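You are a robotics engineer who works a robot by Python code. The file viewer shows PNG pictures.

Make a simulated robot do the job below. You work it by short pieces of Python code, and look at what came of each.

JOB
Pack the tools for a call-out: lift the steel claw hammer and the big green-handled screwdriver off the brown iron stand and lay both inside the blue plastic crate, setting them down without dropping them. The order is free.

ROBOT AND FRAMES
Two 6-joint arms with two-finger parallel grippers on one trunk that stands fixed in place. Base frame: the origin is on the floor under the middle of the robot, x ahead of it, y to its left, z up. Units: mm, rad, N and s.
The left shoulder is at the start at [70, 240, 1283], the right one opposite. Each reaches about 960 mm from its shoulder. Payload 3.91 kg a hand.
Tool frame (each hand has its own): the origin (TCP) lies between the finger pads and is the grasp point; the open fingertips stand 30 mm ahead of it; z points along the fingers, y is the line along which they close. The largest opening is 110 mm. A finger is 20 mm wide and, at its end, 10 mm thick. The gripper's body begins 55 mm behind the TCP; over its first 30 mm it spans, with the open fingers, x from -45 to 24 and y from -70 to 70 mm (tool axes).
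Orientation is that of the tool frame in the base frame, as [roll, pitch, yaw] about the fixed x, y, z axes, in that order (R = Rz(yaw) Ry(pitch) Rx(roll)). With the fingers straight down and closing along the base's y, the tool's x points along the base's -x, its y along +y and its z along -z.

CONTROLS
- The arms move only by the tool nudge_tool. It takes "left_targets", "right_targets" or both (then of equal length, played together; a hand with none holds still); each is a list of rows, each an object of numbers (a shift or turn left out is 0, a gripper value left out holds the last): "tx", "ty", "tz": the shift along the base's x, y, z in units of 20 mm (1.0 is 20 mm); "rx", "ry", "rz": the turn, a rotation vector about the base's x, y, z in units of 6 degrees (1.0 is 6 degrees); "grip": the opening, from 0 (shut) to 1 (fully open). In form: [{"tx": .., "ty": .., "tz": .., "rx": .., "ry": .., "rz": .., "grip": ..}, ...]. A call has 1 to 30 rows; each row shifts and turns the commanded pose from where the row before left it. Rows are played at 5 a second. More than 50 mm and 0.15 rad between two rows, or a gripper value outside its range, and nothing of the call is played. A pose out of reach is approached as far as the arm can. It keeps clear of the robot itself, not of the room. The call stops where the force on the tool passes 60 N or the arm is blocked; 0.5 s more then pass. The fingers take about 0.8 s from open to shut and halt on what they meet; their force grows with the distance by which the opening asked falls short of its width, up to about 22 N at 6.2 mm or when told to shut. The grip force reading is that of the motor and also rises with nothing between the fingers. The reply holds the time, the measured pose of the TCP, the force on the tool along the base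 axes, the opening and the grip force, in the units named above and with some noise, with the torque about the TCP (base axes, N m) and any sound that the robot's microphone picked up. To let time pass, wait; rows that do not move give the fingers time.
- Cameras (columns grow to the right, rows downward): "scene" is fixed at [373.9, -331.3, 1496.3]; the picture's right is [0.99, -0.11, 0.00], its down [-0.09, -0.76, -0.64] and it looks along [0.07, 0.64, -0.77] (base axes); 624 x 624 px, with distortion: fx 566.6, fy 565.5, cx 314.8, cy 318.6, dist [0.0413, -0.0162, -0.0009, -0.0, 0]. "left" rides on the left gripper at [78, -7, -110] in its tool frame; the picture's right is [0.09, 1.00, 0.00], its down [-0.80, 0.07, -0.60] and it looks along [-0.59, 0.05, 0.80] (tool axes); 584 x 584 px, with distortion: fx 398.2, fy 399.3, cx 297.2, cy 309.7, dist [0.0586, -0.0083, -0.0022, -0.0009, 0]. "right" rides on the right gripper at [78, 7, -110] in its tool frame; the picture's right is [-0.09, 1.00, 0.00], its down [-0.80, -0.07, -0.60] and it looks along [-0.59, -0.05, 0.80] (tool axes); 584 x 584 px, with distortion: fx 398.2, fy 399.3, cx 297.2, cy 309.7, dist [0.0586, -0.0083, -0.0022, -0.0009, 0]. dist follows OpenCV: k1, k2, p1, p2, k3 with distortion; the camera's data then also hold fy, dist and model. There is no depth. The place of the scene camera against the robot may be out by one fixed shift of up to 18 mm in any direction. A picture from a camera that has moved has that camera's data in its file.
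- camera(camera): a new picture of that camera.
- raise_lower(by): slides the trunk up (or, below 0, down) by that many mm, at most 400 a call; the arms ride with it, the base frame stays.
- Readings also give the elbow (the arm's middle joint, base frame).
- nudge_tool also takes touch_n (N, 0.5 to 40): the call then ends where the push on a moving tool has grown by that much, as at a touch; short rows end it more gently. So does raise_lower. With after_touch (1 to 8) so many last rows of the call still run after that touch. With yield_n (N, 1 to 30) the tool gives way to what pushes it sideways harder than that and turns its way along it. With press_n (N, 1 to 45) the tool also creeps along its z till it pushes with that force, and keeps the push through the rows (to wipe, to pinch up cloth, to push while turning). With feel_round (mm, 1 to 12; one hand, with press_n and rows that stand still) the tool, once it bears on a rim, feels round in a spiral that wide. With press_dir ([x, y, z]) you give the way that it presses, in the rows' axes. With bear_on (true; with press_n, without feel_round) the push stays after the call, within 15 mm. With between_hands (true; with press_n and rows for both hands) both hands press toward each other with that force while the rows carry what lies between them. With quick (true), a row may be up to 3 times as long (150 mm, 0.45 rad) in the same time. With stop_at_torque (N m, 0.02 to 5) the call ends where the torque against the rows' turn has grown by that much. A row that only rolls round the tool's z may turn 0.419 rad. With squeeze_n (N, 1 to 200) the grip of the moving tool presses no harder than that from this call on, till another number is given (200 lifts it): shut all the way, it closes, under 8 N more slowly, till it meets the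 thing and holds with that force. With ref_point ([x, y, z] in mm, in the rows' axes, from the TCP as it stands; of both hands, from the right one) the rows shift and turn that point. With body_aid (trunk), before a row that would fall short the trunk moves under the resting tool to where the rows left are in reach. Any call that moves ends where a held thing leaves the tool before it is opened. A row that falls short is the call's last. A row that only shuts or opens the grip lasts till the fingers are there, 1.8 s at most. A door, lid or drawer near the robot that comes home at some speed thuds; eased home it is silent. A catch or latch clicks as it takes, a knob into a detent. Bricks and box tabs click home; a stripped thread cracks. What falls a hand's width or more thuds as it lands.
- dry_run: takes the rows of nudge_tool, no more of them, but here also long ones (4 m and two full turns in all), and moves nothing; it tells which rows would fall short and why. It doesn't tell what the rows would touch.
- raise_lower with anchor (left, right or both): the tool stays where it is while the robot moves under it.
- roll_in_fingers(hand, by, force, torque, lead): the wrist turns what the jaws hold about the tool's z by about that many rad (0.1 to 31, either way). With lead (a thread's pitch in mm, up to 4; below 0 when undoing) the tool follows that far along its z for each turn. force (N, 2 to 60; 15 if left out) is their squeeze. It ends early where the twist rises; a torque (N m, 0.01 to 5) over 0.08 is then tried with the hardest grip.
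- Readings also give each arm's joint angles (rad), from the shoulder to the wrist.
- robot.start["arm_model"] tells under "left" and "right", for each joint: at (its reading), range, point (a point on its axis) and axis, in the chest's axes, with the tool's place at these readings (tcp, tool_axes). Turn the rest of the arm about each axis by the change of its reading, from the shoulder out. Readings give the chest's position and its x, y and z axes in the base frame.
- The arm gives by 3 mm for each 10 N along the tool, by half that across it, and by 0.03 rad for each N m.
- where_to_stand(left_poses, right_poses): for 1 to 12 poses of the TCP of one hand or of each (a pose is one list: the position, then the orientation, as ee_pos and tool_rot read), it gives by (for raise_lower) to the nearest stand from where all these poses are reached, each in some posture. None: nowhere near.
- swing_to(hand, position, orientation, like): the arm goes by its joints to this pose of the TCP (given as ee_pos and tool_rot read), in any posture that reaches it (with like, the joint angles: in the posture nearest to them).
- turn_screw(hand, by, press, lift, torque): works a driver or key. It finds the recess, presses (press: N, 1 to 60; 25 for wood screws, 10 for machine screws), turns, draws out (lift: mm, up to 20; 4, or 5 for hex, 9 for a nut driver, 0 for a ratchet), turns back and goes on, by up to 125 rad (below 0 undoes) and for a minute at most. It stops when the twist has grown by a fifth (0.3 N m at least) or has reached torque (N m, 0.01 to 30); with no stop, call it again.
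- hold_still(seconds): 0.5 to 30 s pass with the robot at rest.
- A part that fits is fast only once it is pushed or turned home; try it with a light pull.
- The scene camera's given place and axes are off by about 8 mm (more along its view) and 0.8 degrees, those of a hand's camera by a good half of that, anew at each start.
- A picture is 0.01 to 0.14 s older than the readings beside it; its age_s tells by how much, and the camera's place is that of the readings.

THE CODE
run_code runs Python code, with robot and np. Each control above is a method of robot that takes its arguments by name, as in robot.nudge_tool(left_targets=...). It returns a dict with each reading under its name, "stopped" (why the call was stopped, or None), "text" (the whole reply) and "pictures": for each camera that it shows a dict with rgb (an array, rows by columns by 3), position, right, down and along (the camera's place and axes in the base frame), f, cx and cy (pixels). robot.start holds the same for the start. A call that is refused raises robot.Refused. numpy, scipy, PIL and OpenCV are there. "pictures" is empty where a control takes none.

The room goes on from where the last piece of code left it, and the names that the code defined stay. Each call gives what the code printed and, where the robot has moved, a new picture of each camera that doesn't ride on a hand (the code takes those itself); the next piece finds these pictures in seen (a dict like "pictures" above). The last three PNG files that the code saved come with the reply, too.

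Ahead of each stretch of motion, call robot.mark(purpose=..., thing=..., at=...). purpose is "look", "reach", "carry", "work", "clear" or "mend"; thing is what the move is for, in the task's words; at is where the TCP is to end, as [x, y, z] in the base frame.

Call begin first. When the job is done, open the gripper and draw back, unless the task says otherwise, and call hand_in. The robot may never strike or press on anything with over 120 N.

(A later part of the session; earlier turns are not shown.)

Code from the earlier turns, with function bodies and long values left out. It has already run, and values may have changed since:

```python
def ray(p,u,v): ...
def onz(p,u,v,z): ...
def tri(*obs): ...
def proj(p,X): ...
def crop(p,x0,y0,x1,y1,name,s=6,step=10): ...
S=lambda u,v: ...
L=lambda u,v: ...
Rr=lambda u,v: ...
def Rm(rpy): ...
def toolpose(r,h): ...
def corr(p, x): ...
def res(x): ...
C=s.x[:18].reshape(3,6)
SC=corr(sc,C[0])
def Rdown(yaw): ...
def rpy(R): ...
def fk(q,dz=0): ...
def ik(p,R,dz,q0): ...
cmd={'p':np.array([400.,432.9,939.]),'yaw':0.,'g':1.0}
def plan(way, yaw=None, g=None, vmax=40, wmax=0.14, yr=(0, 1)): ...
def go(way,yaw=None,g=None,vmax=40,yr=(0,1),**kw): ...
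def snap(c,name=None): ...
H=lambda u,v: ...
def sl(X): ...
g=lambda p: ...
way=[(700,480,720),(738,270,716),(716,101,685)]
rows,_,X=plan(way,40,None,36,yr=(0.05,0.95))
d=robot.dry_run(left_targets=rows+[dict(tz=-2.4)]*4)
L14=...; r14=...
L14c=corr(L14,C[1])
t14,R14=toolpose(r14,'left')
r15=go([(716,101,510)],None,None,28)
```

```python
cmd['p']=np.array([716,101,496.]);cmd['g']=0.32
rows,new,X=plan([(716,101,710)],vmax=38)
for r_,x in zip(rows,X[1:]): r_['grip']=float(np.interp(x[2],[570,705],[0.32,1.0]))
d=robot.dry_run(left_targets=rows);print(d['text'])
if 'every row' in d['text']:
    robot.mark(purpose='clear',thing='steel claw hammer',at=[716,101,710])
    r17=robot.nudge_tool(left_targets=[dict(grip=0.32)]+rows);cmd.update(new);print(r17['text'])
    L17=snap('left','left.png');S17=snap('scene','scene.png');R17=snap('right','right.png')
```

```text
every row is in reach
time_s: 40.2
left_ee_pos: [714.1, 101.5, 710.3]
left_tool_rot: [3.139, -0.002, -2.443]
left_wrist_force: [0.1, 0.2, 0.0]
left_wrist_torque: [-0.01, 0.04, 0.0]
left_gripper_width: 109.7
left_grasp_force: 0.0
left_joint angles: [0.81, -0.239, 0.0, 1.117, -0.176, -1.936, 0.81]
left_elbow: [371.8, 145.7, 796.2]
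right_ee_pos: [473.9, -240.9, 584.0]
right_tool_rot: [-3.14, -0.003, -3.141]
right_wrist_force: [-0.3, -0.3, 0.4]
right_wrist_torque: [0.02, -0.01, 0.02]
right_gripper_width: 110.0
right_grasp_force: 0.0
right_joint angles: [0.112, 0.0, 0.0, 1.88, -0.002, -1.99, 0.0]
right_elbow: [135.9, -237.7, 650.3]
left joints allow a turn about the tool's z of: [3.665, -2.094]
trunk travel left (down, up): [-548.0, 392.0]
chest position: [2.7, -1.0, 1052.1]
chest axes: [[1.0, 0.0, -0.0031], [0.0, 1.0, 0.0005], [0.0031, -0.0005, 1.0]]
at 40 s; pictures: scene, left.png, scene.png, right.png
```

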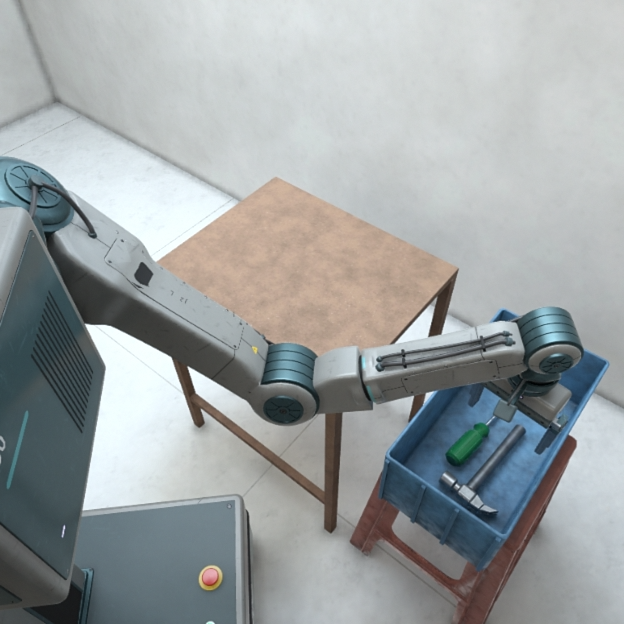

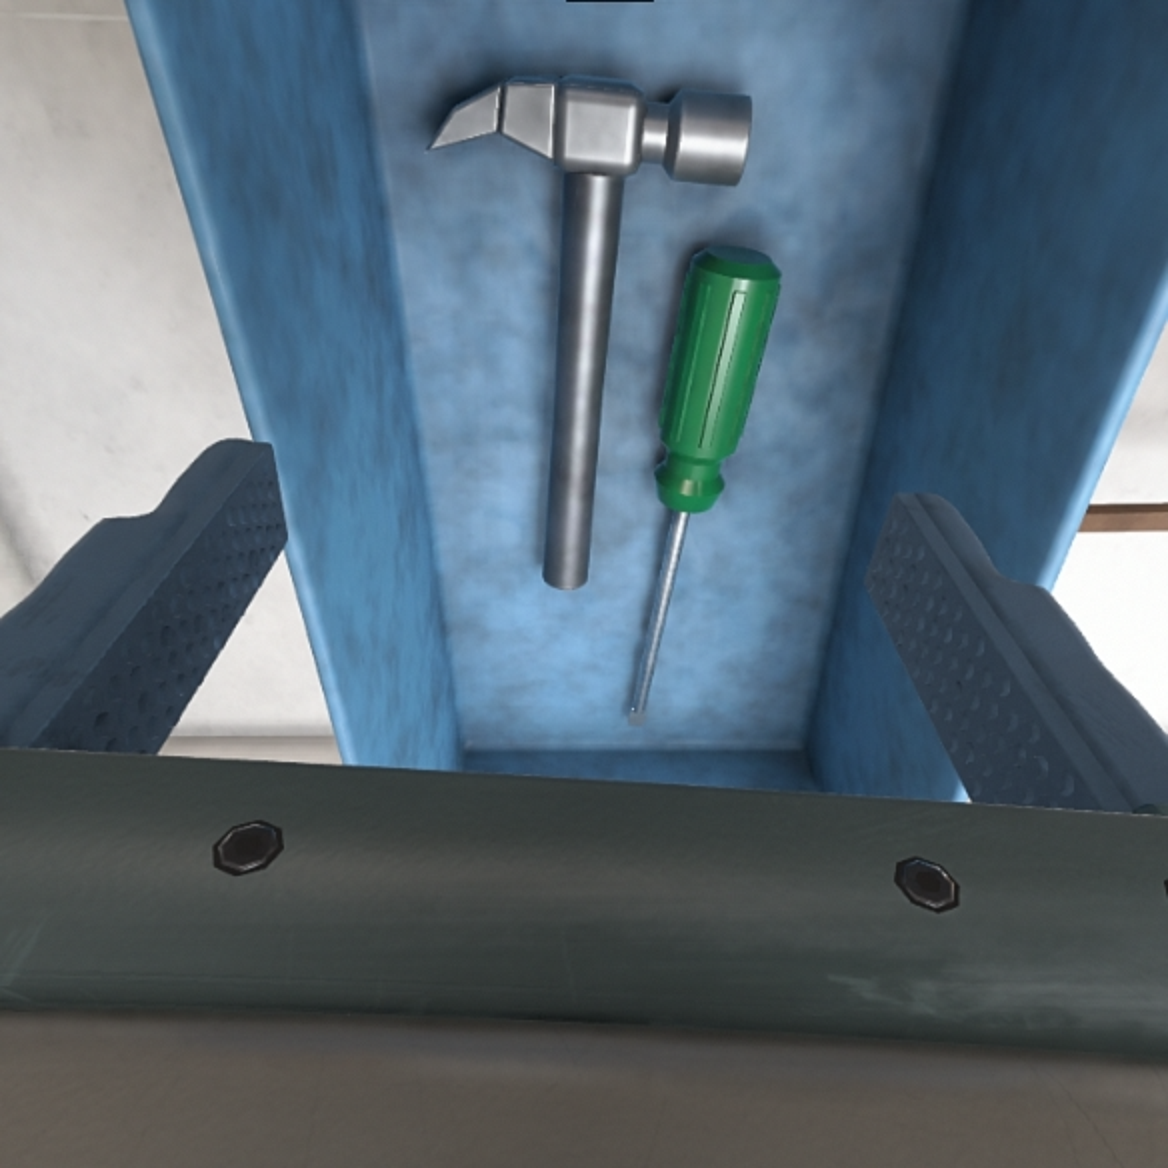

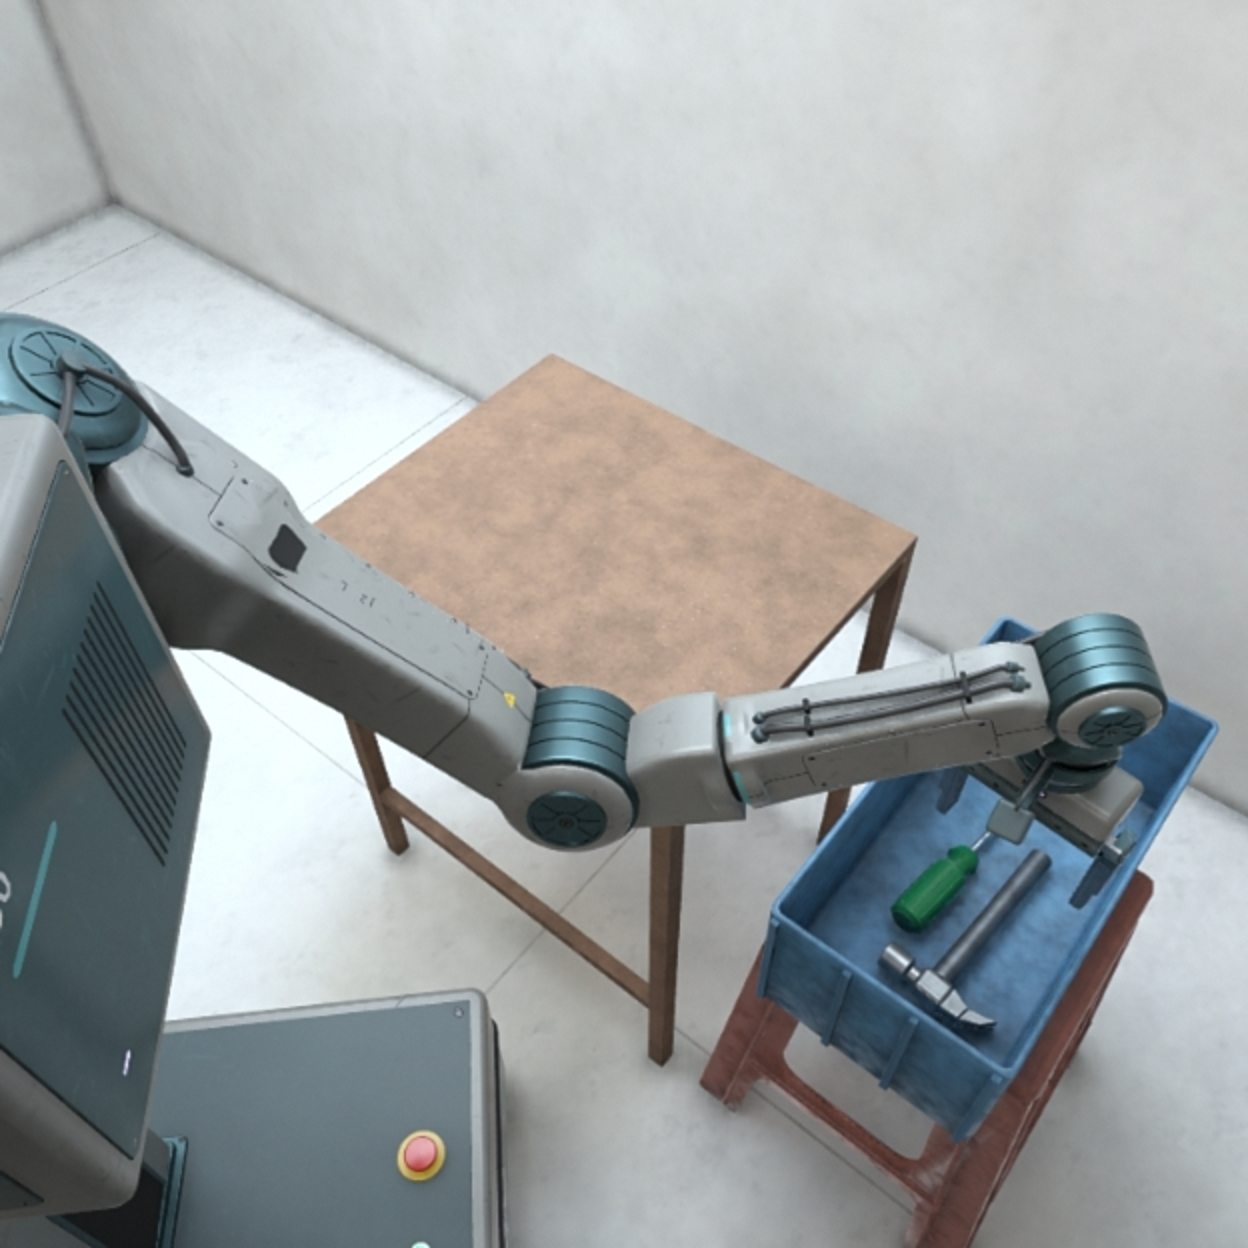

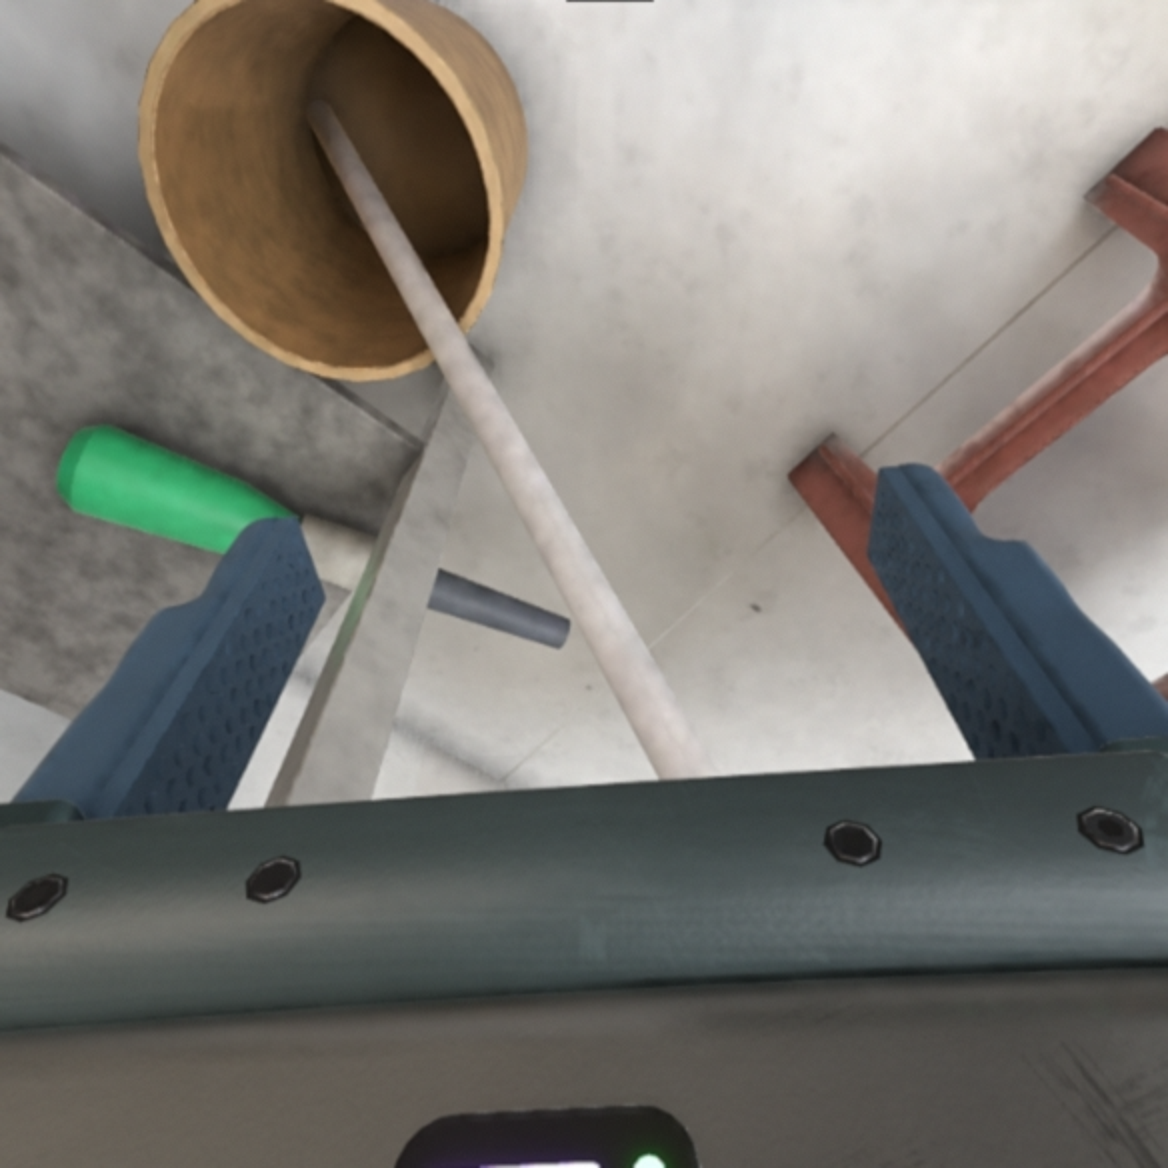

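Request:
hand_in()

```text
Handed in.
```

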